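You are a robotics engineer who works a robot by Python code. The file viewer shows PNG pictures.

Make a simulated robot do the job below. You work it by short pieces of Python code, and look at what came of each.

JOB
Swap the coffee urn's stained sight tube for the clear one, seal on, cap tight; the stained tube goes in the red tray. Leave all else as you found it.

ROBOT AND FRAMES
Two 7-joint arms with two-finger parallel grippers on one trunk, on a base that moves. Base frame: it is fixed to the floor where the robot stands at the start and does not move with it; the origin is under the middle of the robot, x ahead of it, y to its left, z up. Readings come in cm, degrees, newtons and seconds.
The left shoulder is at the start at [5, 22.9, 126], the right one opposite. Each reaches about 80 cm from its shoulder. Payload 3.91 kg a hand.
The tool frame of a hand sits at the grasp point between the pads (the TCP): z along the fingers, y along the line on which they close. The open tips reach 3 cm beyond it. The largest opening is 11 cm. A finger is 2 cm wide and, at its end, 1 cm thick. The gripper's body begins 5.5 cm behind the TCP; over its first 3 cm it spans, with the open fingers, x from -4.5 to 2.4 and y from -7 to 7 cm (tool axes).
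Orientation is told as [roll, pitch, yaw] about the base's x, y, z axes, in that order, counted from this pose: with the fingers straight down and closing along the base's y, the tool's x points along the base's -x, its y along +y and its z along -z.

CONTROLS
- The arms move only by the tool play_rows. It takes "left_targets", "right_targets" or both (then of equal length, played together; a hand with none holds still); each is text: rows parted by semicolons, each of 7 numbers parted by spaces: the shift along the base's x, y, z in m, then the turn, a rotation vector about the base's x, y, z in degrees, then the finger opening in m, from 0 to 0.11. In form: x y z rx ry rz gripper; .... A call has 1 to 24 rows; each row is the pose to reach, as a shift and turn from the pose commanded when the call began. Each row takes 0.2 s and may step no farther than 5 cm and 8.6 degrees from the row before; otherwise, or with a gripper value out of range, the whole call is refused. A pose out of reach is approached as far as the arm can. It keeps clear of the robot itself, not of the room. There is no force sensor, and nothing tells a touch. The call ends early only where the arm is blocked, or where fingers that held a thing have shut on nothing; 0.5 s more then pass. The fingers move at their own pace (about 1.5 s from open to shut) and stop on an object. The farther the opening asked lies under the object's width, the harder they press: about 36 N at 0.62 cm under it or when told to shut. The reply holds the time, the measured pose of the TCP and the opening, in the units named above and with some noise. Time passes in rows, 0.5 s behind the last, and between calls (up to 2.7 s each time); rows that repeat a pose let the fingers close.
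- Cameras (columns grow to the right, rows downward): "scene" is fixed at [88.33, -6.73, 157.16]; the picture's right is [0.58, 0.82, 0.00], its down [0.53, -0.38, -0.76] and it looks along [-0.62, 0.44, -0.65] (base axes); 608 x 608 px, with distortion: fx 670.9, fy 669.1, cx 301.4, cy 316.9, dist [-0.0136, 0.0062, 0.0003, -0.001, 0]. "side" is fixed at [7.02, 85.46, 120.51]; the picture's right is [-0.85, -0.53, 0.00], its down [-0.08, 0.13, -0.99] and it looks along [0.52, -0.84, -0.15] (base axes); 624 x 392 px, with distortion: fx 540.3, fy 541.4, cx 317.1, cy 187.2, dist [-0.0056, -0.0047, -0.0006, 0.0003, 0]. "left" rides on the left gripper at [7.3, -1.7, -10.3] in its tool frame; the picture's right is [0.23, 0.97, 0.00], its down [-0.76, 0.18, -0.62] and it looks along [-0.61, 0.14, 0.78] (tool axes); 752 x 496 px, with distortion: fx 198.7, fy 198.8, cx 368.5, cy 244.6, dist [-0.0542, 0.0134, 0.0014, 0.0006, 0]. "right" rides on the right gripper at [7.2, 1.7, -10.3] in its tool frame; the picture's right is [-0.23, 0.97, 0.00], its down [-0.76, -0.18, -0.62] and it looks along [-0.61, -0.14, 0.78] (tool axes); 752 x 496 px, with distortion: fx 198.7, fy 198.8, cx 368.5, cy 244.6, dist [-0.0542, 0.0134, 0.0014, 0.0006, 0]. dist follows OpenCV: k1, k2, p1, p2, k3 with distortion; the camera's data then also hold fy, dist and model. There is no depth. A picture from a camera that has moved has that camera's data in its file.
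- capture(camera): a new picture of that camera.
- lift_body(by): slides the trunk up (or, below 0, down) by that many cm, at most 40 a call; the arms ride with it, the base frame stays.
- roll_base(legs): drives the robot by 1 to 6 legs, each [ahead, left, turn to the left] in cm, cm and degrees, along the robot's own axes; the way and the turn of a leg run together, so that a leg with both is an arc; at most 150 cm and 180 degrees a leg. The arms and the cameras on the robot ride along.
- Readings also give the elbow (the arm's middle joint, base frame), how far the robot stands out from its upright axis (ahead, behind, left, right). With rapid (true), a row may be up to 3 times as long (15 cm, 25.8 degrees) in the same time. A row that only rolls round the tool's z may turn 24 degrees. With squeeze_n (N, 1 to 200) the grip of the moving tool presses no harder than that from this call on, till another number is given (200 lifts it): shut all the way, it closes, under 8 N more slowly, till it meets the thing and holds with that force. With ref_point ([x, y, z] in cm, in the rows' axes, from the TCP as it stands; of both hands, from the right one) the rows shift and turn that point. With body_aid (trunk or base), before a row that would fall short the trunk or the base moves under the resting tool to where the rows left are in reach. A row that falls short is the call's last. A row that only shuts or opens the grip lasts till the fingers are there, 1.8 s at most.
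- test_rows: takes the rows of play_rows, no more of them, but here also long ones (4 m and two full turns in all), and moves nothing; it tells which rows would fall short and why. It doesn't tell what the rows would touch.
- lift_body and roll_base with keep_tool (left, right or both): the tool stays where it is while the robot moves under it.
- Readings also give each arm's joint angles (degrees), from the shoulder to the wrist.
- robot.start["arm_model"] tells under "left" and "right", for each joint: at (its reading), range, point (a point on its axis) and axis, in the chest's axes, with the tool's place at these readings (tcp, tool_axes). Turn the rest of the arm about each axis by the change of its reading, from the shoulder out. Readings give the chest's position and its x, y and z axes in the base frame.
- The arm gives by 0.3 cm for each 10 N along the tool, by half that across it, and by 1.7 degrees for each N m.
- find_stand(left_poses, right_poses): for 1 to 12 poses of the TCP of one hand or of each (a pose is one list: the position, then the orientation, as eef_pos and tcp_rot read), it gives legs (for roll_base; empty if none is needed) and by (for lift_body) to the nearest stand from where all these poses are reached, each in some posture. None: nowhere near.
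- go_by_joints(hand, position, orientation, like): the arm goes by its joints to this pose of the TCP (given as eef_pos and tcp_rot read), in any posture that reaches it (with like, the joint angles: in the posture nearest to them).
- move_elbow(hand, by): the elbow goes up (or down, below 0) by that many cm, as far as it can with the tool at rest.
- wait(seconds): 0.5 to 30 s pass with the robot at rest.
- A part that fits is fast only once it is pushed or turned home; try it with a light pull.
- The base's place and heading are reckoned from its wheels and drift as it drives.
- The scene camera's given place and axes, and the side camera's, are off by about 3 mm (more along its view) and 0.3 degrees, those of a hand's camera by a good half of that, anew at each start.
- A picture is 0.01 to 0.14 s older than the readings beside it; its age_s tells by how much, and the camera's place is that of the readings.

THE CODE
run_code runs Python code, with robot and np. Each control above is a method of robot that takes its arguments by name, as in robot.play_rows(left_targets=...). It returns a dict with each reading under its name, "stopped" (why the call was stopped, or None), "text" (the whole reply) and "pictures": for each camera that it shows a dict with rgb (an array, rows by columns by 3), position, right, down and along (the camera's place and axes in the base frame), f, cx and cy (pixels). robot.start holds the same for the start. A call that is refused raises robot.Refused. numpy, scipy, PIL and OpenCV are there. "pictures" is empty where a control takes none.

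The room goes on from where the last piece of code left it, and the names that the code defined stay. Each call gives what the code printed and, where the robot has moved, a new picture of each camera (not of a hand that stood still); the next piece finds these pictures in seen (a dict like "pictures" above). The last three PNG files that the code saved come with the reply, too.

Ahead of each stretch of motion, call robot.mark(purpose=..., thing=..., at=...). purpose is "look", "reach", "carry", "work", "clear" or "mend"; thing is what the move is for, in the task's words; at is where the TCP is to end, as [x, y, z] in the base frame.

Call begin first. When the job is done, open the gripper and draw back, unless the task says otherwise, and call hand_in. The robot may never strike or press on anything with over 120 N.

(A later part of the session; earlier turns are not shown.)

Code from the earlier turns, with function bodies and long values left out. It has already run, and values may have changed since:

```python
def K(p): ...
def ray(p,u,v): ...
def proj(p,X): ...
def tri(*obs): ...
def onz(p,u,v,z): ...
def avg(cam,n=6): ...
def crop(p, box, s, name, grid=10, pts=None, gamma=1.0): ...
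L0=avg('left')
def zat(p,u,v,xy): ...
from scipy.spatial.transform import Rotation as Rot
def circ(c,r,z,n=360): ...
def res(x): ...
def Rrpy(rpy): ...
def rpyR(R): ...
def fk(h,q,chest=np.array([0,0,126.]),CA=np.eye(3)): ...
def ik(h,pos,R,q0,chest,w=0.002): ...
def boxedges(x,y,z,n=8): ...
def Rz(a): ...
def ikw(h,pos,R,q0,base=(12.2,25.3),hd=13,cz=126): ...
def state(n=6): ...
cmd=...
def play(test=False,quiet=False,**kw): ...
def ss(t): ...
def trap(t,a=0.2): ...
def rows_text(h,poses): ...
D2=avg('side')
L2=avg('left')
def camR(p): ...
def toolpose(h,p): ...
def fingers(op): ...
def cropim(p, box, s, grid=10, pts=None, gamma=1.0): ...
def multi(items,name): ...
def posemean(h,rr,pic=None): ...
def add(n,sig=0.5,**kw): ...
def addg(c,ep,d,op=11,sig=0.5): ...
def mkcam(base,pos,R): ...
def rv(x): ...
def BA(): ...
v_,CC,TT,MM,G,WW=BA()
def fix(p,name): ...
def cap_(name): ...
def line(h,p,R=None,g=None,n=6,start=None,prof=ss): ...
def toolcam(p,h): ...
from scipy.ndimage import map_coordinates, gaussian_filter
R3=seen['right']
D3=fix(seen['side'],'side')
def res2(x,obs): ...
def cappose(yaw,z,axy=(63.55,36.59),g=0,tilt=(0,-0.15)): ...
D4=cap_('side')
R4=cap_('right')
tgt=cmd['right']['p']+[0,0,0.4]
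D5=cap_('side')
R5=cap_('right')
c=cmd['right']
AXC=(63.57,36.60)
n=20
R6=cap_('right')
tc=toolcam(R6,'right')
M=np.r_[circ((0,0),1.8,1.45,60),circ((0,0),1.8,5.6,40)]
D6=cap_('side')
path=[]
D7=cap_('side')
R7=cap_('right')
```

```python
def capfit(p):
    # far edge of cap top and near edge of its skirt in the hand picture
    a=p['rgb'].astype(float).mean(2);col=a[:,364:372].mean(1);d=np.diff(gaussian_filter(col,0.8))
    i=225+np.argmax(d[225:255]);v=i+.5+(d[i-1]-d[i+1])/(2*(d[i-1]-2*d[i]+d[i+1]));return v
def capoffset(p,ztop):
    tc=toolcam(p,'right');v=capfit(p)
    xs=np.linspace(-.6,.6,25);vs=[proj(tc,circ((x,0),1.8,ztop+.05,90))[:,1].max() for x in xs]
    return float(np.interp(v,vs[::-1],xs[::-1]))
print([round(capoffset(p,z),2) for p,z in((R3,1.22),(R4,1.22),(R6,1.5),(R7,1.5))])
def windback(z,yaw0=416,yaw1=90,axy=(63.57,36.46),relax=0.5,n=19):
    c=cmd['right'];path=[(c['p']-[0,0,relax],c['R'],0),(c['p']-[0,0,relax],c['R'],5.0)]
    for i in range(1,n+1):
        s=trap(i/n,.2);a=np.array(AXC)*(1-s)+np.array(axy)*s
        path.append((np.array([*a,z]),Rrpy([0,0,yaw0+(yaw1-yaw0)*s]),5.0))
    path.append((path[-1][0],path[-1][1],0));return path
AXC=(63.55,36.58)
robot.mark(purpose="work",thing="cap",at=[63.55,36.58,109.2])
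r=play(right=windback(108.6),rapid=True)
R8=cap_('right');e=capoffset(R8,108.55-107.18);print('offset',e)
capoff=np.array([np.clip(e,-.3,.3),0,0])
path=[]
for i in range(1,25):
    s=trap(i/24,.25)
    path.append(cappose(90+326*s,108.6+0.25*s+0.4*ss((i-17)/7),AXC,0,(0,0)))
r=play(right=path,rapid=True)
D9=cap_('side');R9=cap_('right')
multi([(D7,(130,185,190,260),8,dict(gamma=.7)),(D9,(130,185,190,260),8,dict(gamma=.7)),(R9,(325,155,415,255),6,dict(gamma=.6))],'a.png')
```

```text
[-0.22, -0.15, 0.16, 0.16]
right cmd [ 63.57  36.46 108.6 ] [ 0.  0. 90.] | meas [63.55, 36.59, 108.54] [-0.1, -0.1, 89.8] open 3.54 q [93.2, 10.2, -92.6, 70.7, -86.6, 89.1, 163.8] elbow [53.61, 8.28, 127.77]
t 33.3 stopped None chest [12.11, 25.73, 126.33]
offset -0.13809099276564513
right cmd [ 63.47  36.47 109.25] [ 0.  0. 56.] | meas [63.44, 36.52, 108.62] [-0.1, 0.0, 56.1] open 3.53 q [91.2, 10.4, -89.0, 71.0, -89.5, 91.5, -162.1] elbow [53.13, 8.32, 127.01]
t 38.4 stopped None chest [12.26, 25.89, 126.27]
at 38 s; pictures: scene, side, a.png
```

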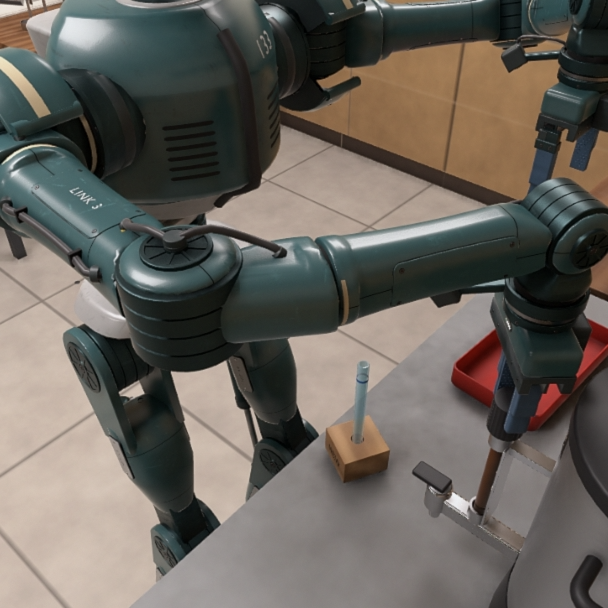

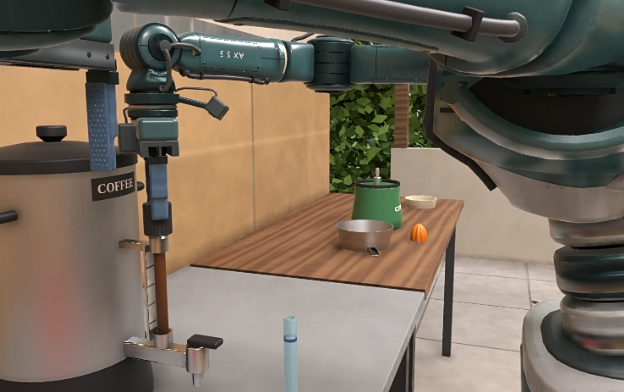

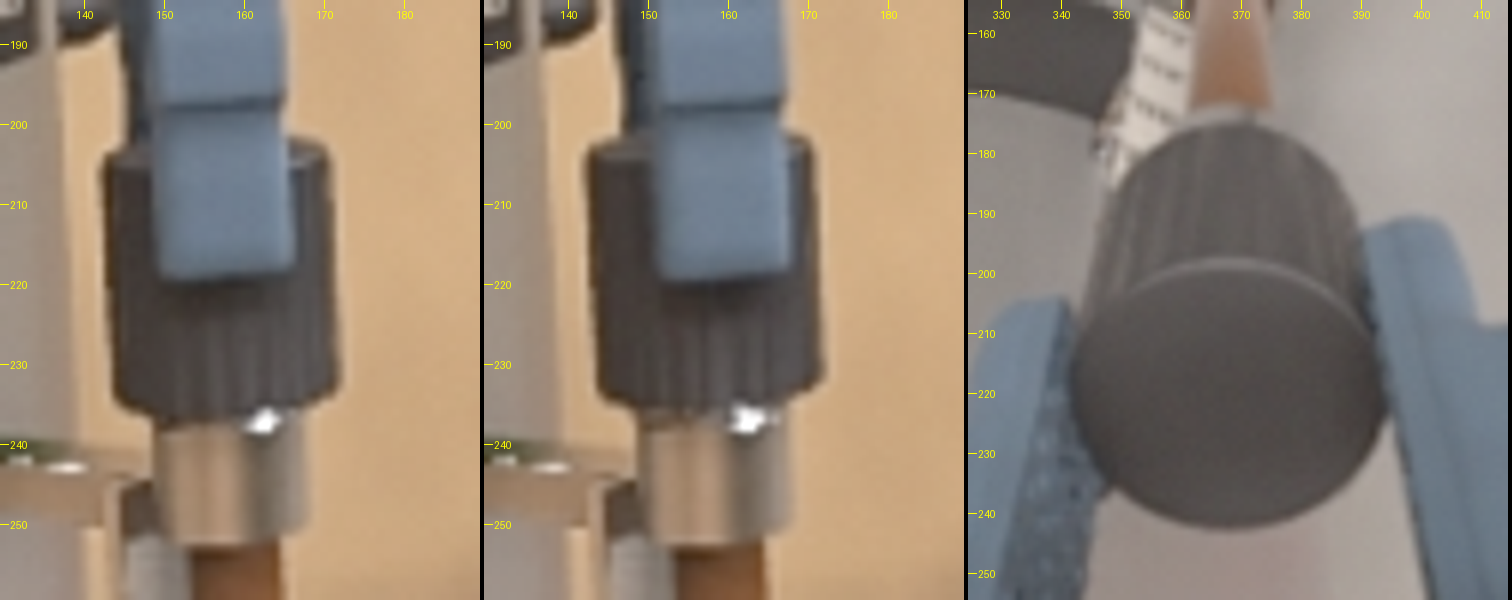

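```python
def vedge(p,u0,u1,v0,v1):
    a=p['rgb'].astype(float)[v0:v1+1,u0:u1+1].mean((1,2));return a.round(0)
for n,p in dict(D2=D2,D3=D3,D4=D4,D5=D5,D6=D6,D7=D7,D9=D9).items():
    print(n,'top',vedge(p,144,145,199,208),'bottom',vedge(p,145,146,232,241),vedge(p,169,170,231,239))
multi([(p,(138,222,178,258),11,dict(gamma=.7)) for p in (D3,D4,D7,D9)],'a.png')
L9=cap_('left');S9=cap_('scene')
multi([(L2,(105,170,200,235),8,dict(gamma=.6)),(L9,(105,170,200,235),8,dict(gamma=.6))],'b.png')
multi([(p,(340,165,398,215),7,dict(gamma=.5)) for p in (R6,R7,R8,R9)],'c.png')
```

```text
D2 top [150. 150. 150. 150. 151. 156. 122.  72.  62.  40.] bottom [ 34.  33.  33.  32.  30.  30.  94. 158. 140. 115.] [ 48.  50.  50.  50.  46.  58. 132. 156. 150.]
D3 top [90. 84. 87. 87. 74. 80. 83. 56. 46. 36.] bottom [ 34.  33.  32.  30.  29.  31. 101. 155. 139. 115.] [ 46.  47.  48.  49.  44.  47. 129. 157. 152.]
D4 top [153. 152. 152. 154. 159. 117.  66.  58.  36.  32.] bottom [ 33.  32.  30.  29.  33. 110. 155. 148. 138. 117.] [ 55.  56.  56.  48.  59. 126. 154. 150. 149.]
D5 top [153. 153. 152. 154. 159. 117.  65.  59.  38.  32.] bottom [ 33.  32.  32.  29.  32. 110. 156. 149. 138. 116.] [ 55.  57.  52.  49.  59. 125. 155. 150. 150.]
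D6 top [94. 77. 82. 88. 86. 66. 52. 48. 36. 34.] bottom [ 31.  32.  30.  28.  33. 109. 155. 148. 138. 116.] [ 54.  56.  55.  49.  59. 125. 152. 148. 149.]
D7 top [132. 131. 130. 132.  96.  54.  48.  31.  31.  31.] bottom [ 32.  32.  29.  35.  94. 147. 146. 145. 137. 116.] [ 52.  52.  49.  57. 118. 154. 151. 149. 149.]
D9 top [155. 156. 160. 118.  62.  52.  34.  31.  31.  31.] bottom [ 33.  32.  33.  87. 145. 144. 142. 142. 135. 116.] [ 48.  44.  52. 125. 155. 150. 148. 150. 150.]
at 38 s; pictures: a.png, b.png, c.png
```

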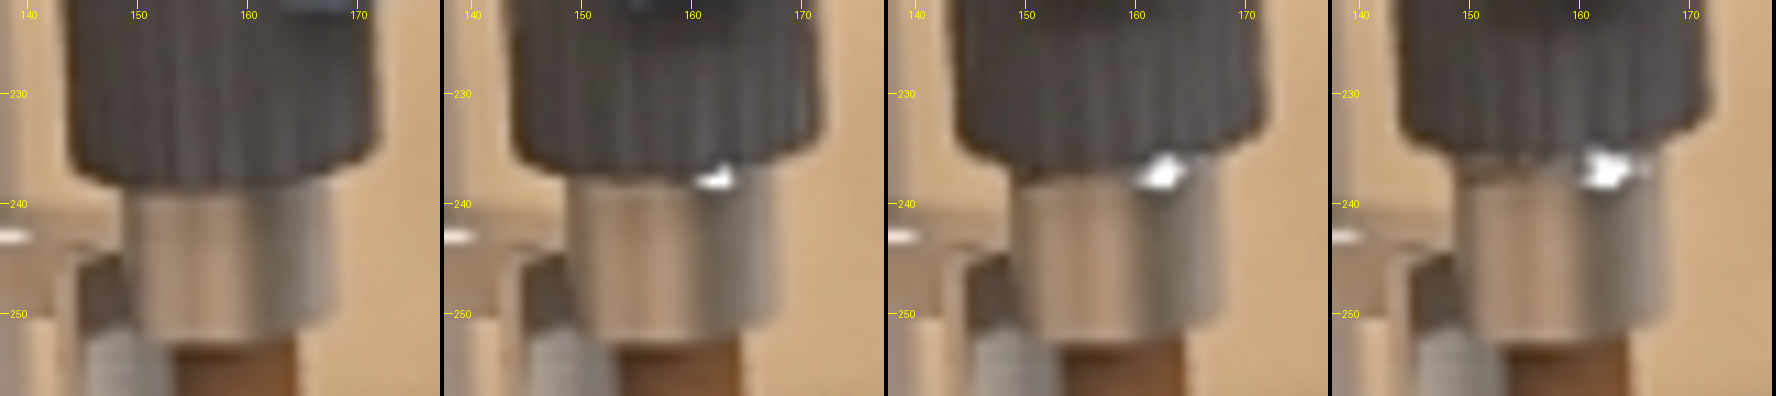

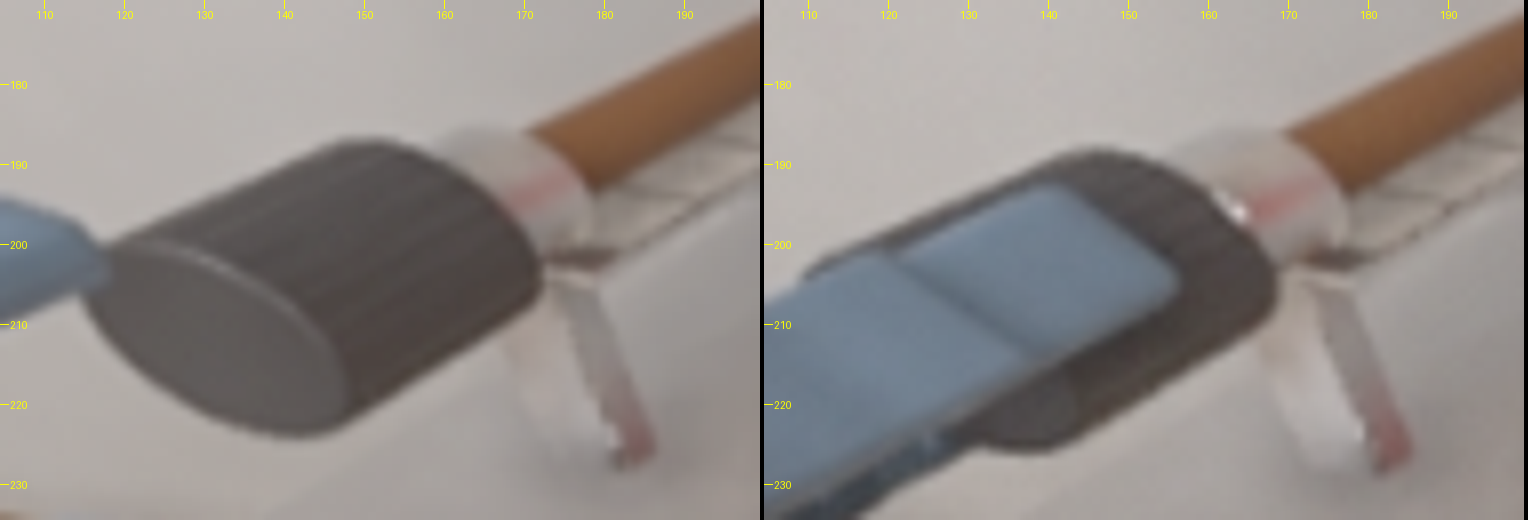

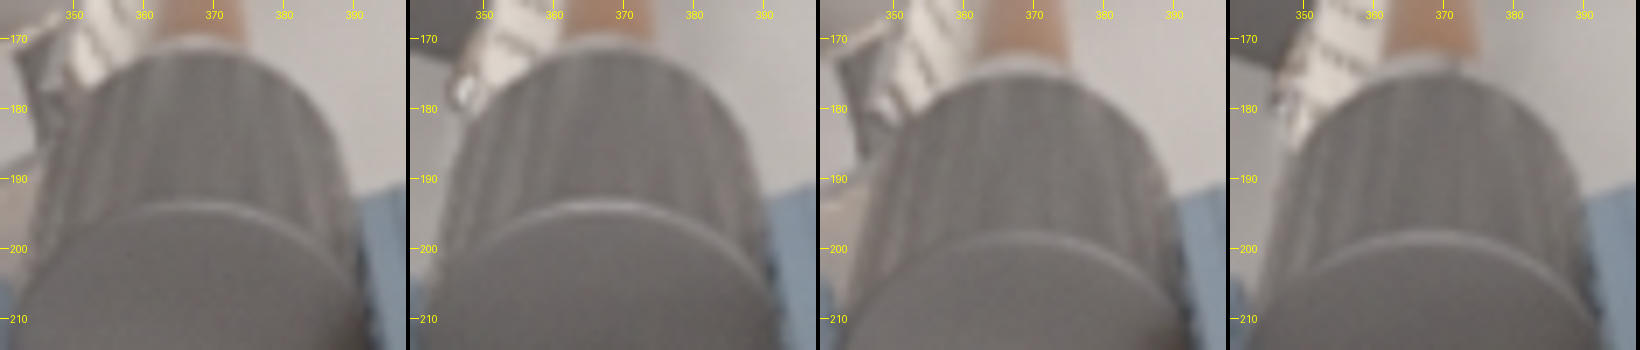

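```python
nstroke=3
def unstroke():
    global capoff,nstroke
    ztop=106.93+0.133*nstroke;z=ztop+1.4
    robot.mark(purpose="work",thing="cap",at=[*AXC,z+.65])
    r=play(right=windback(z,axy=(63.57,36.5),n=18),rapid=True)
    if r['stopped']: return None
    e=capoffset(cap_('right'),1.35);print('offset',e)
    capoff=np.array([np.clip(e,-.3,.3),0,0]);path=[];n=20
    for i in range(1,n+1):
        s=trap(i/n,.2)
        path.append(cappose(90+326*s,z+0.25*s+0.4*ss((i-14)/6),AXC,0,(0,0)))
    r=play(right=path,rapid=True);nstroke+=1
    if r['stopped']: return None
    lag=cmd['right']['p'][2]-posemean('right',r)[0][2];print('lag',lag)
    return lag
for k in range(2):
    lag=unstroke()
    if lag is None or lag<0.35: break
D10=cap_('side');R10=cap_('right')
print(nstroke,vedge(D10,145,146,226,241))
multi([(D9,(130,185,190,260),8,dict(gamma=.7)),(D10,(130,185,190,260),8,dict(gamma=.7)),(R10,(325,155,415,255),6,dict(gamma=.6))],'a.png')
```

```text
right cmd [ 63.57  36.5  108.73] [ 0.  0. 90.] | meas [63.46, 36.56, 108.67] [-0.2, 0.0, 89.4] open 3.53 q [92.9, 10.1, -92.0, 70.6, -87.1, 89.5, 164.2] elbow [53.31, 8.49, 128.01]
t 43.1 stopped None chest [12.24, 25.8, 126.44]
offset -0.02535762871073518
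right cmd [ 63.54  36.56 109.38] [ 0.  0. 56.] | meas [63.43, 36.68, 109.36] [-0.2, 0.2, 56.0] open 3.56 q [91.5, 9.9, -88.7, 70.4, -89.2, 92.2, -162.0] elbow [53.19, 8.62, 127.36]
t 47.6 stopped None chest [12.21, 25.8, 126.44]
lag 0.024717354612761255
4 [ 34.  36.  33.  30.  58. 134. 146. 142. 142. 142. 142. 141. 141. 143.
 135. 117.]
at 48 s; pictures: scene, right, side, a.png
```

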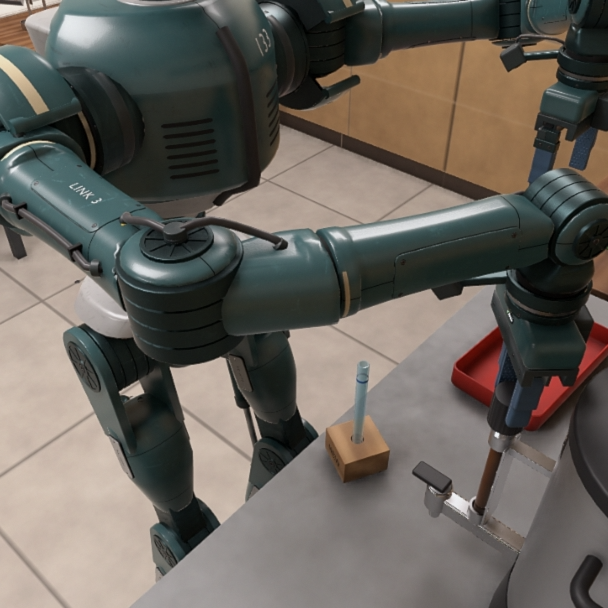

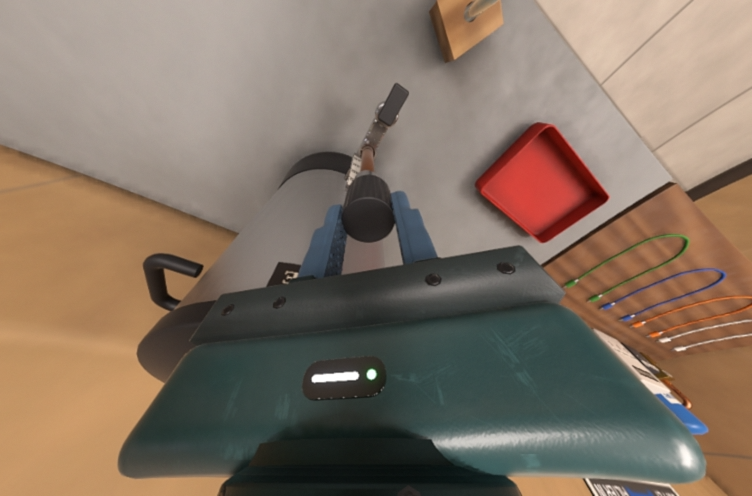

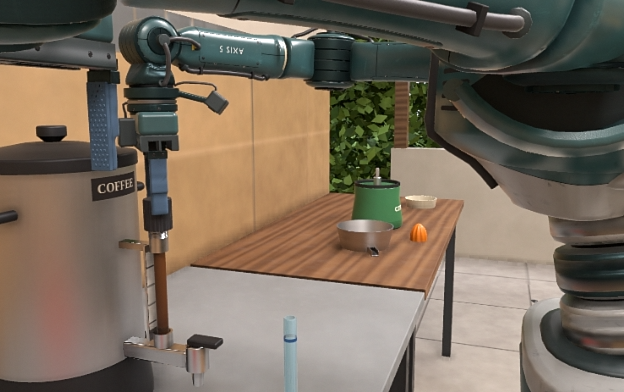

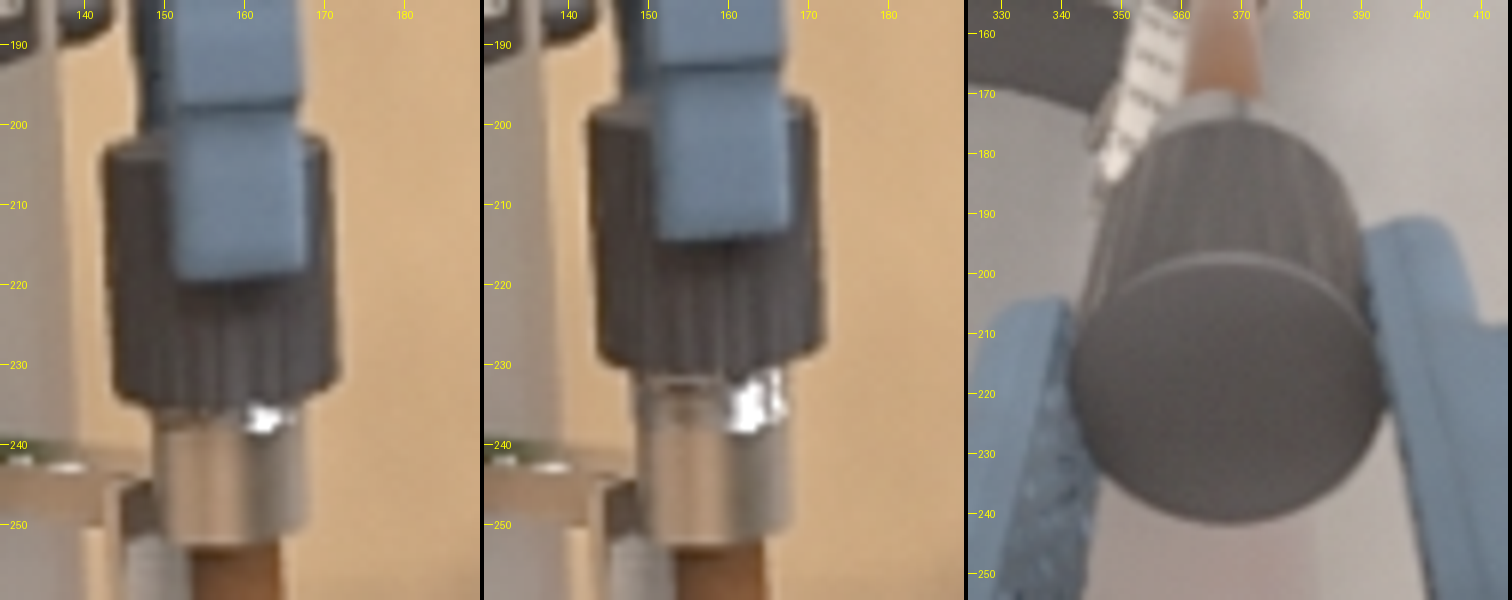

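```python
cap_free=dict(cmd['right'])
tgt=cmd['right']['p']+[0,0,5.5]
robot.mark(purpose="carry",thing="cap",at=list(tgt))
r=play(right=line('right',tgt,n=8))
D11=cap_('side');R11=cap_('right');S11=cap_('scene');L11=cap_('left')
multi([(D11,(130,175,190,260),9,dict(gamma=.8)),(S11,(470,370,545,460),8,dict(gamma=.8))],'a.png')
multi([(L11,(85,170,200,245),9,dict(gamma=.7))],'b.png')
```

```text
right cmd [ 63.54  36.56 114.88] [ 0.  0. 56.] | meas [63.46, 36.77, 114.75] [-0.2, 0.1, 55.9] open 3.56 q [96.5, 9.1, -85.9, 68.3, -86.1, 97.3, -162.8] elbow [52.67, 8.83, 129.9]
t 49.4 stopped None chest [12.21, 25.81, 126.44]
at 49 s; pictures: scene, right, side, a.png, b.png
```

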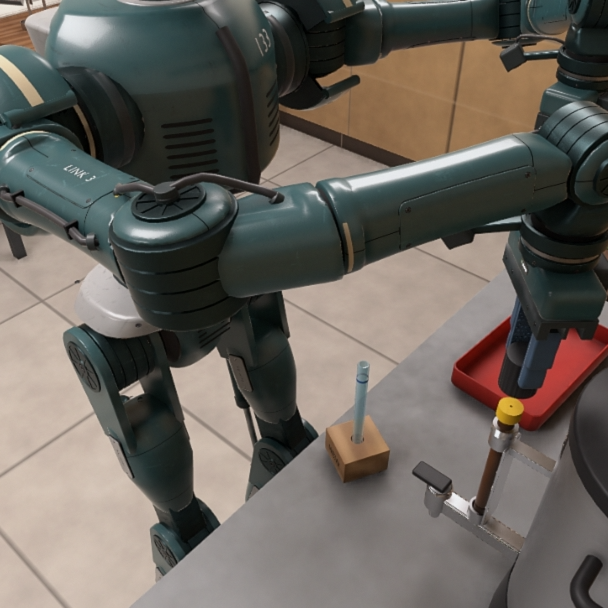

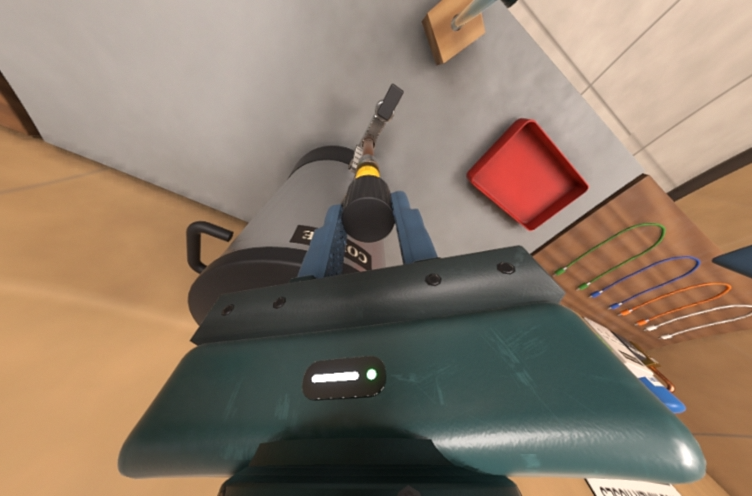

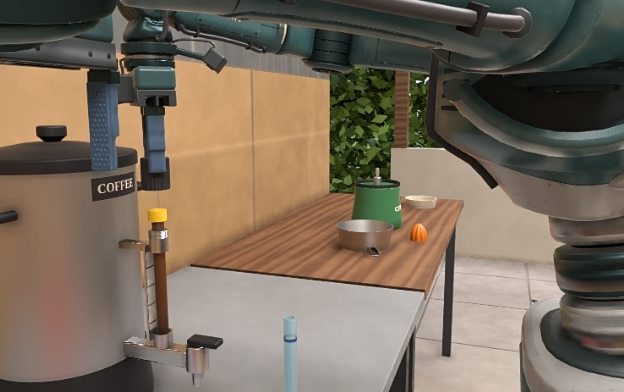

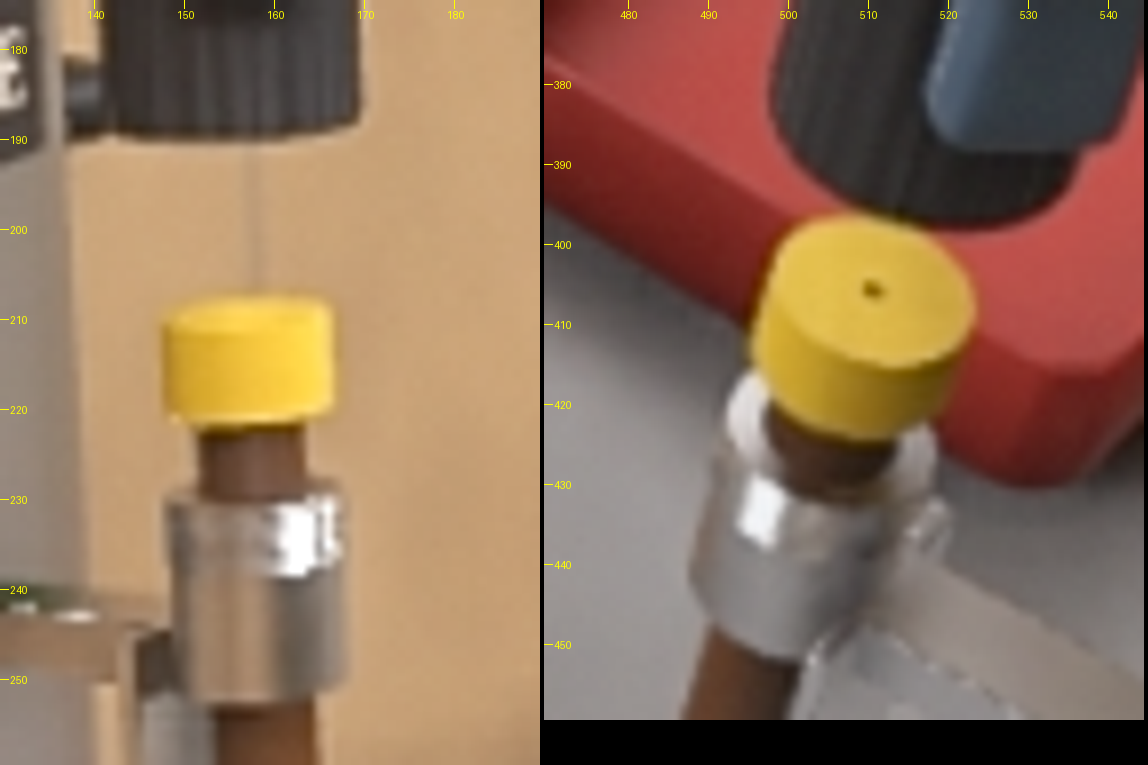

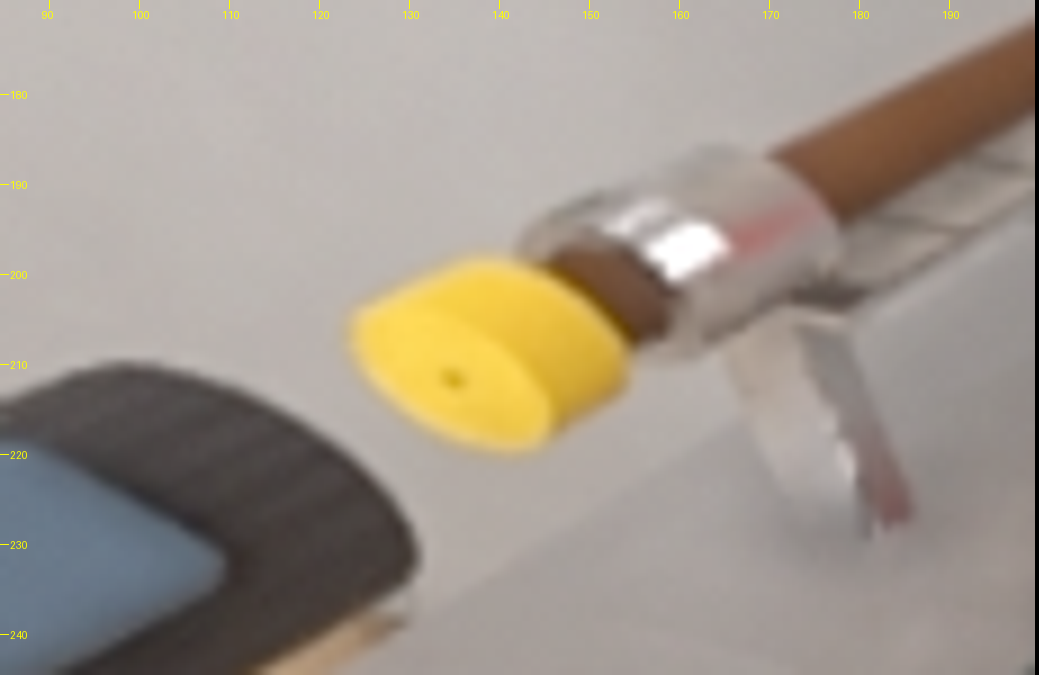

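```python
print('seal top',tri((S11,510.5,405.7),(D11,157,209),(L11,134.8,211.5)))
AX=np.array([63.57,36.59])
for n,uv in dict(sealtop=(157,209),sealbot=(157.2,220),sealL=(147.6,215),sealR=(166.7,214),necktop=(157.6,229.2),neckL=(148,232),neckR=(167.6,231),neckbot=(158.8,250.3),tubeL=(151.5,226),tubeR=(163.4,226),socktop=(162.5,330.6),sockbot=(163.3,345)).items(): print(n,zat(D11,*uv,AX))
for n,uv in dict(top=(289.5,317),ring=(289.9,338),L=(283,325),R=(296.5,325)).items(): print(n,zat(D11,*uv,WW['tube'][:2]))
print('table',tri((CC['S'],324.6,447),(CC['R0'],507,149),(CC['L0'],336.8,175.5)),tri((CC['S'],343,482.5),(CC['R2'],458.7,78.5)),tri((CC['S'],386.8,468.3),(CC['R2'],449.5,121),(CC['L2'],266,78)))
M=np.r_[circ(AX,1.25,103.7,40),circ(AX,.9,103.7,30),circ(AX,1.23,106.5,40),circ(AX,1.23,105,40)]
multi([(S11,(480,388,535,460),12,dict(gamma=.8,pts=proj(S11,M))),(D11,(135,195,180,260),12,dict(gamma=.8,pts=proj(D11,M)))],'a.png')
for uv in [(364,91),(480,132),(446,194),(348,164)]: print(onz(CC['L2'],*uv,79.8))
```

```text
seal top (array([ 63.61,  36.65, 106.44]), [0.04, 0.08, 0.11])
sealtop [ 63.57  36.59 106.48]
sealbot [ 63.6   36.62 104.96]
sealL [ 64.37  37.55 105.73]
sealR [ 62.75  35.67 105.72]
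necktop [ 63.6   36.62 103.69]
neckL [ 64.41  37.59 103.39]
neckR [ 62.73  35.66 103.35]
neckbot [ 63.58  36.6  100.73]
tubeL [ 64.1   37.21 104.19]
tubeR [ 63.09  36.04 104.08]
socktop [63.6  36.62 89.14]
sockbot [63.59 36.61 87.  ]
top [42.33 35.81 95.58]
ring [42.31 35.8  92.94]
L [42.96 36.27 94.6 ]
R [41.66 35.35 94.56]
table (array([38.15, 33.2 , 75.98]), [0.03, 0.06, 0.05]) (array([44.74, 31.67, 75.76]), [0.03, 0.03]) (array([46.46, 38.42, 75.83]), [0.02, 0.04, 0.02])
[39.52 57.93 79.8 ]
[34.4  83.95 79.8 ]
[49.52 86.8  79.8 ]
[54.08 60.76 79.8 ]
at 49 s; pictures: a.png
```

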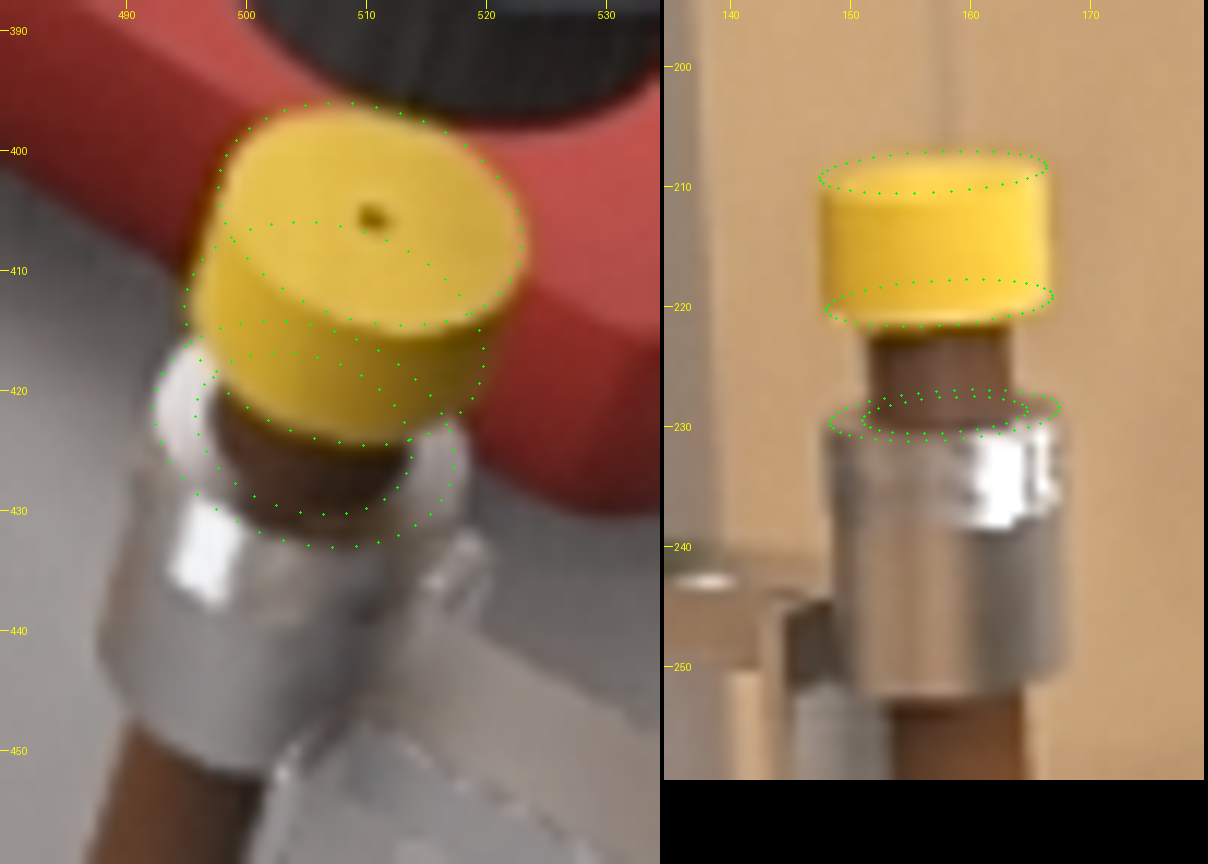

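```python
from scipy.interpolate import CubicSpline, PchipInterpolator
def bez(P,t):
    P=[np.array(p,float) for p in P]
    while len(P)>1:P=[a*(1-t)+b*t for a,b in zip(P,P[1:])]
    return P[0]
def curve(h,ctrl,R=None,g=None,n=16,start=None,rspan=(0,1),gspan=(0,.6),prof=ss):
    c=cmd[h] if start is None else dict(p=np.array(start[0],float),R=start[1],g=start[2])
    R=c['R'] if R is None else R;g=c['g'] if g is None else g;w=Rot.from_matrix(R@c['R'].T).as_rotvec(degrees=True);o=[]
    for i in range(1,n+1):
        t=i/n
        o.append((bez([c['p']]+list(ctrl),prof(t)),rv(w*trap((t-rspan[0])/(rspan[1]-rspan[0]),.25))@c['R'],c['g']+(g-c['g'])*np.clip((t-gspan[0])/(gspan[1]-gspan[0]),0,1)))
    return o
def steps(h,path):
    q=[(cmd[h]['p'],cmd[h]['R'])]+[(a,b) for a,b,_ in path]
    return round(max(np.linalg.norm(a[0]-b[0]) for a,b in zip(q,q[1:])),2),round(max(np.degrees(Rot.from_matrix(b[1]@a[1].T).magnitude()) for a,b in zip(q,q[1:])),2)
def handcam(h,p,R): return mkcam(L0,np.array(p)+R@MM[h][0],R@MM[h][1])
for pos,yaw in (((52,12,113),5),((52,12,113),-10),((50,13,111),0)):
    print(pos,yaw,proj(handcam('right',pos,Rrpy([0,0,yaw])),[[*AX,103.7],[*AX,108],[*AX,89]]).round(0).tolist())
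print(posemean('left',r,L11 if False else None))
PR=curve('right',[(60,27,116),(52,12,113)],Rrpy([0,0,0]),n=14);PR+=[PR[-1]]*6
PL=curve('left',[(52,54,118),(63.6,36.63,119),(63.6,36.63,114),(63.6,36.63,108.25)],Rrpy([0,0,13.3]),4.0,n=20)
print(steps('right',PR),steps('left',PL),min(np.linalg.norm(a[0]-b[0]) for a,b in zip(PR,PL)))
print(np.array([p[0] for p in PL]).round(1)[-9:])
_=play(test=True,right=PR,left=PL)
```

```text
(52, 12, 113) 5 [[567.0, 242.0], [596.0, 265.0], [506.0, 194.0]]
(52, 12, 113) -10 [[617.0, 192.0], [667.0, 211.0], [530.0, 155.0]]
(50, 13, 111) 0 [[581.0, 251.0], [615.0, 278.0], [513.0, 198.0]]
(array([ 46.06323353,  62.10558153, 118.04855401]), array([[-0.97275507, -0.23181492, -0.00306913],
       [-0.23181953,  0.97275802,  0.00123963],
       [ 0.00269815,  0.00191734, -0.99999452]]))
(np.float64(3.01), np.float64(5.33)) (np.float64(3.5), np.float64(0.0)) 24.952172773510387
[[ 62.   39.  115.1]
 [ 62.7  37.9 114. ]
 [ 63.2  37.2 112.8]
 [ 63.4  36.9 111.7]
 [ 63.6  36.7 110.6]
 [ 63.6  36.6 109.6]
 [ 63.6  36.6 108.9]
 [ 63.6  36.6 108.4]
 [ 63.6  36.6 108.2]]
every row is in reach
at 49 s; pictures: scene, side
```

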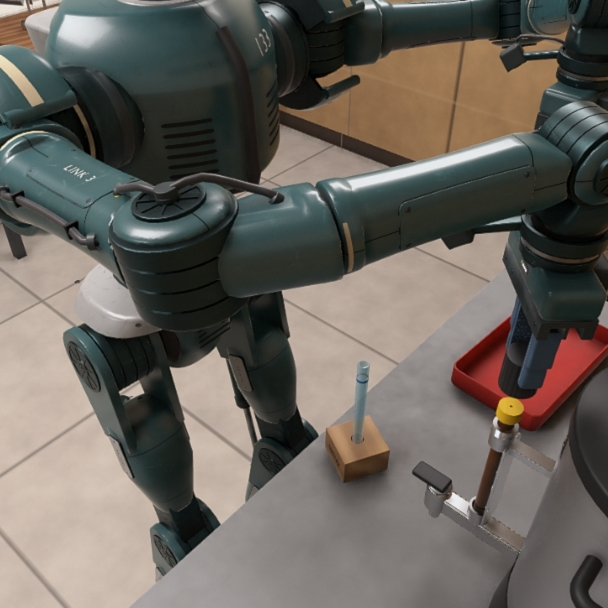

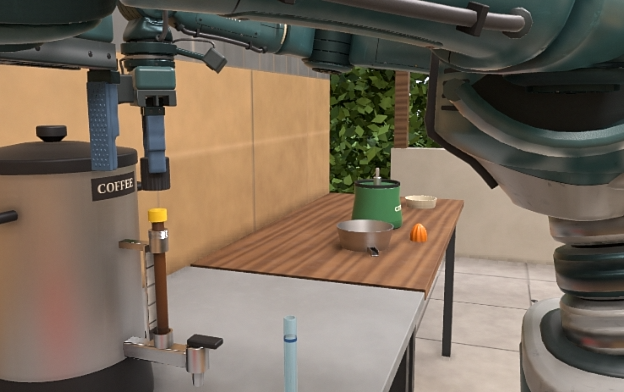

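```python
robot.mark(purpose="reach",thing="seal",at=list(PL[-1][0]))
r=play(right=PR,left=PL)
def look(): 
    global Sx,Dx,Lx,Rx
    Sx,Dx,Lx,Rx=[cap_(n) for n in('scene','side','left','right')]
look()
print(Lx['T'].round(2),rpyR(Lx['R']).round(2))
tc=toolcam(Lx,'left');zt=Lx['T'][2]-106.47
multi([(tc,(330,175,410,255),9,dict(gamma=.7,pts=proj(tc,np.r_[circ((0,0),1.23,zt,40),[[0,0,zt]]]))),(Dx,(130,175,190,260),8,dict(gamma=.8))],'a.png')
```

```text
right cmd [ 52.  12. 113.] [0. 0. 0.] | meas [51.86, 11.99, 112.93] [-0.1, 0.2, 0.1] open 3.56 q [95.8, 60.6, -84.9, 126.5, -81.4, 96.7, -100.2] elbow [44.89, -17.05, 128.06]
left cmd [ 63.6   36.63 108.25] [ 0.   0.  13.3] | meas [63.52, 36.61, 108.31] [0.1, 0.3, 13.5] open 4.0 q [89.0, 5.1, -86.6, 65.6, 87.8, -92.9, 60.6] elbow [41.86, 57.02, 126.0]
t 53.7 stopped None chest [12.21, 25.8, 126.43]
[ 63.5   36.56 108.37] [ 0.14  0.12 13.42]
at 54 s; pictures: scene, right, left, side, a.png
```

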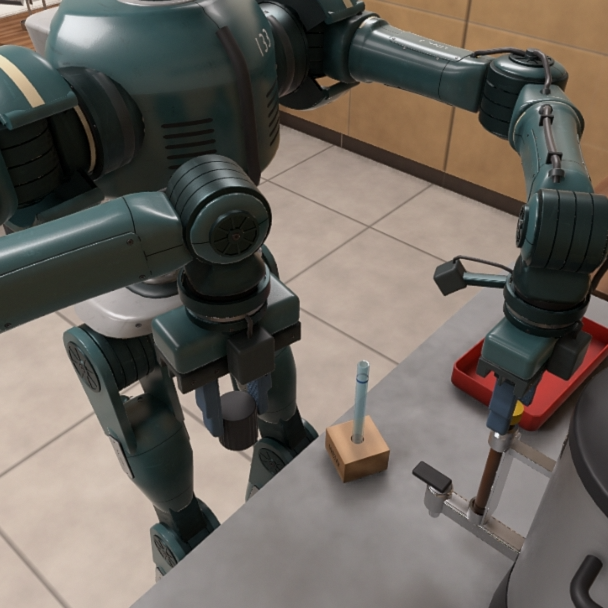

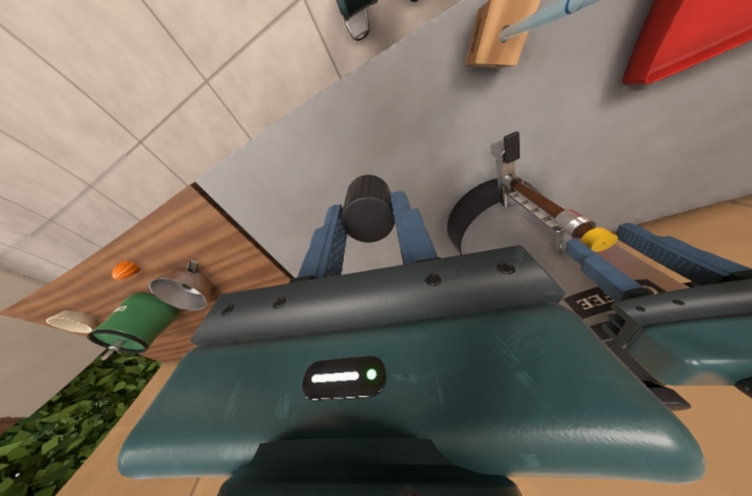

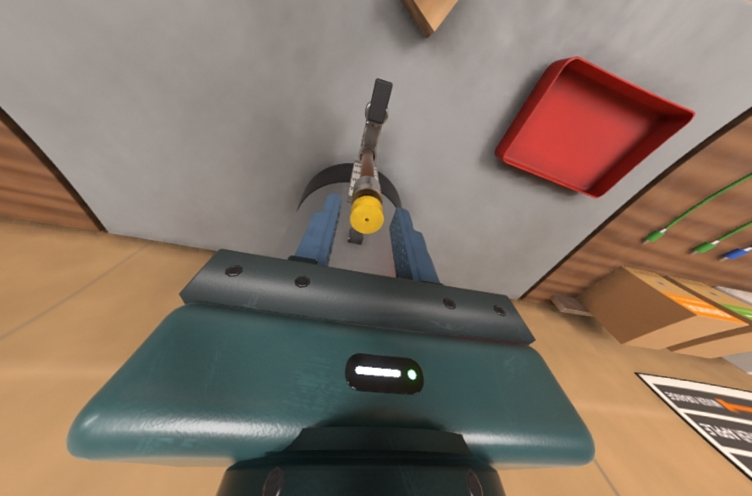

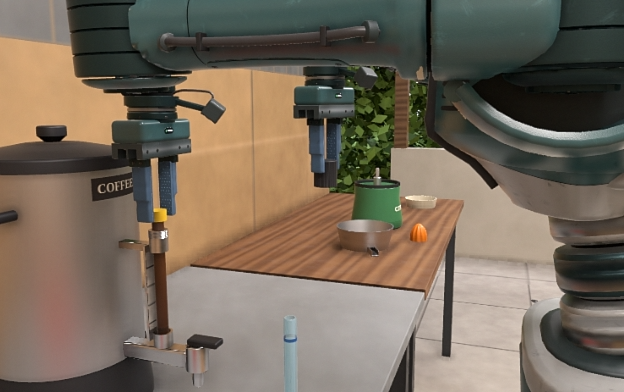

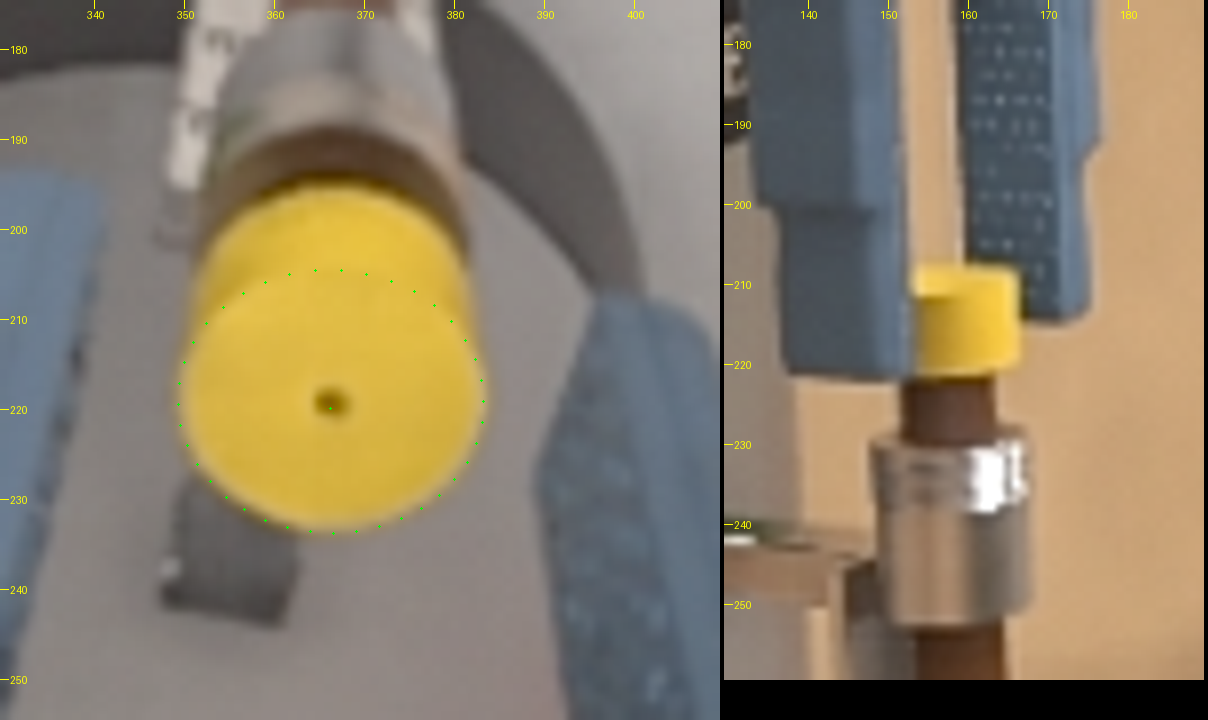

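```python
seal_on=dict(cmd['left']);LsealOn,DsealOn,RsealOn,SsealOn=Lx,Dx,Rx,Sx
c=cmd['left'];g0=(c['p'],c['R'],0)
path=[g0]+line('left',c['p']+[0,0,2.6],n=7,start=g0)
robot.mark(purpose="work",thing="seal",at=list(path[-1][0]))
r=play(left=path,squeeze_n=16)
look()
multi([(Lx,(330,165,410,255),7,dict(gamma=.7)),(Dx,(130,175,190,260),8,dict(gamma=.8)),(Rx,(550,195,670,285),6,dict(gamma=.8))],'a.png')
```

```text
left cmd [ 63.6   36.63 110.85] [ 0.   0.  13.3] | meas [63.53, 36.81, 110.85] [0.1, 0.3, 13.5] open 2.41 q [91.1, 5.2, -84.9, 65.5, 88.9, -95.4, 60.5] elbow [41.87, 57.23, 127.17]
t 56.8 stopped None chest [12.21, 25.8, 126.43]
at 57 s; pictures: scene, left, side, a.png
```

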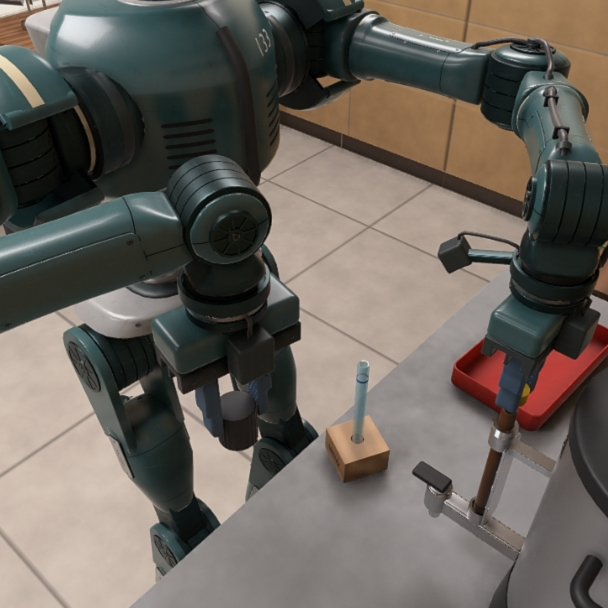

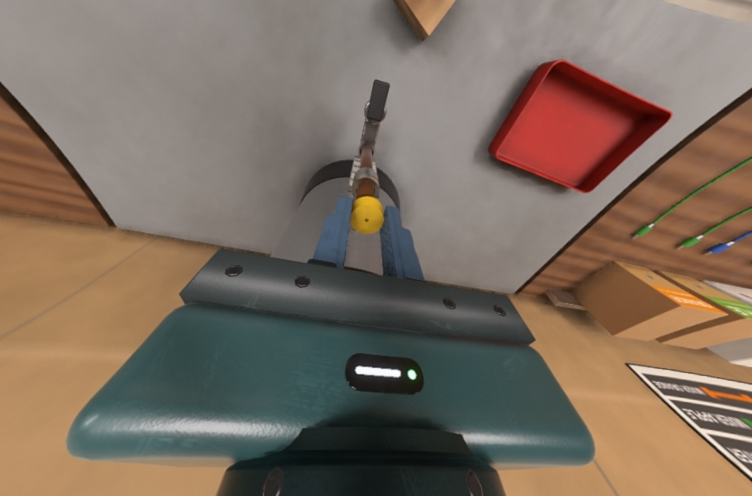

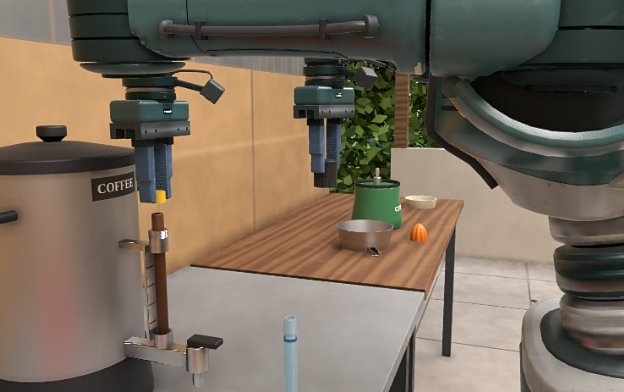

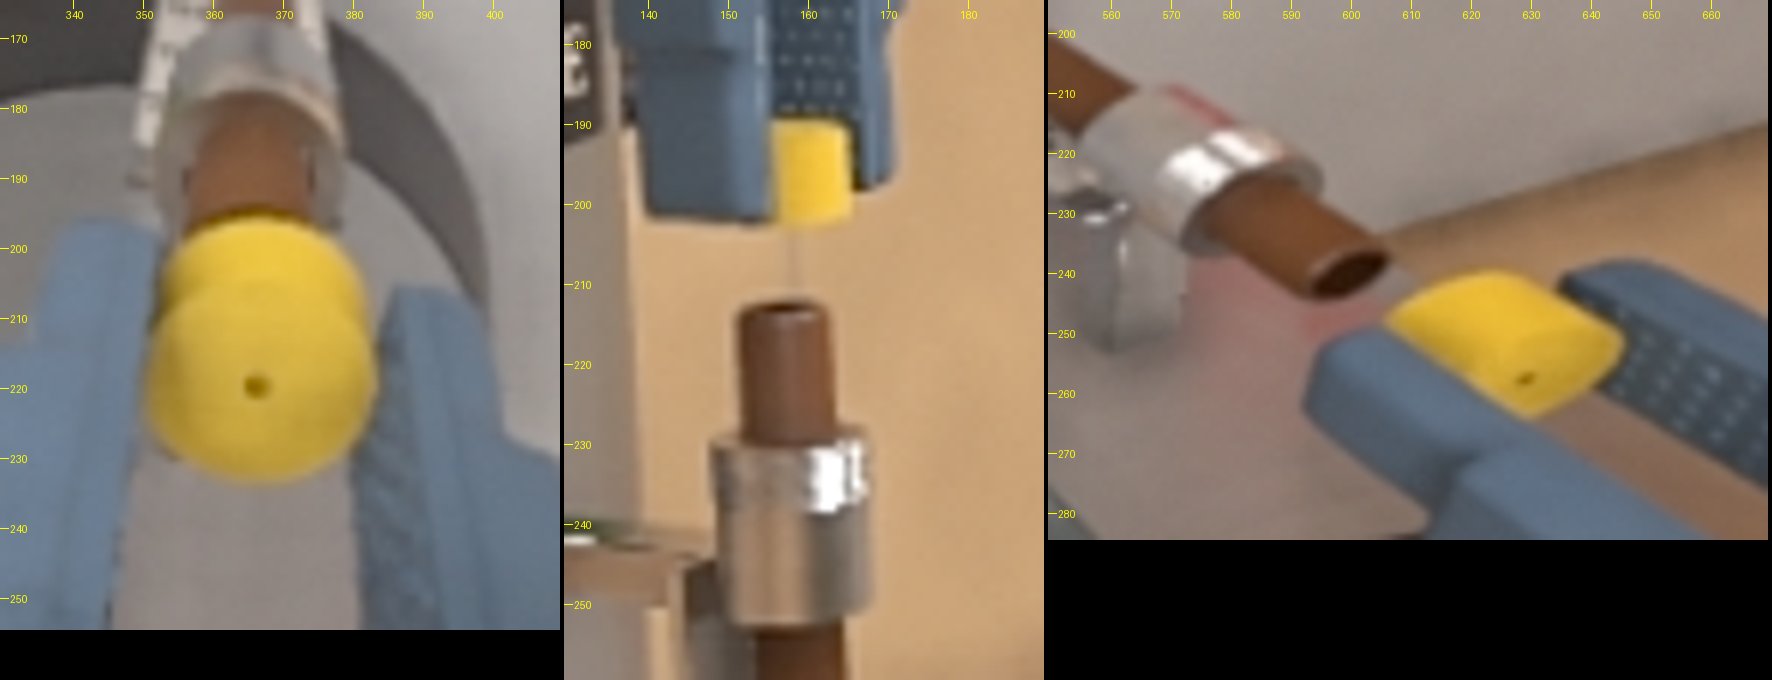

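```python
Dold,Rold,Sold,Lold=Dx,Rx,Sx,Lx
print('old tube top',zat(Dx,156.8,213,AX),tri((Dx,156.8,213),(Rx,599.6,240.2)))
SP=np.array([50,49,79.2])
print(proj(Sx,[SP-[0,0,2]]))
PL=curve('left',[(56,46,113),(50,49,110),(50,49,90),SP],n=20)
print(steps('left',PL));t=play(test=True,left=PL)
if 'every row' in t['text']:
    robot.mark(purpose="carry",thing="seal",at=list(SP))
    r=play(left=PL);look()
    M=circ(SP[:2],1.23,75.85,24)
    multi([(Lx,(330,165,410,255),7,dict(gamma=.7)),(Sx,(425,390,495,460),9,dict(gamma=.8)),(Rx,(500,50,600,130),6,dict(gamma=.8))],'a.png')
```

```text
old tube top [ 63.6   36.63 105.93] (array([ 63.5 ,  36.69, 105.91]), [0.04, 0.04])
[[457.38305763 444.77164848]]
(np.float64(3.64), np.float64(0.0))
every row is in reach
left cmd [50.  49.  79.2] [ 0.   0.  13.3] | meas [49.91, 49.07, 79.31] [0.1, 0.3, 13.5] open 2.4 q [60.9, 30.4, -101.8, 85.7, 64.4, -63.5, 64.3] elbow [32.09, 68.16, 112.52]
t 61.1 stopped None chest [12.17, 25.86, 126.34]
at 61 s; pictures: scene, left, side, a.png
```

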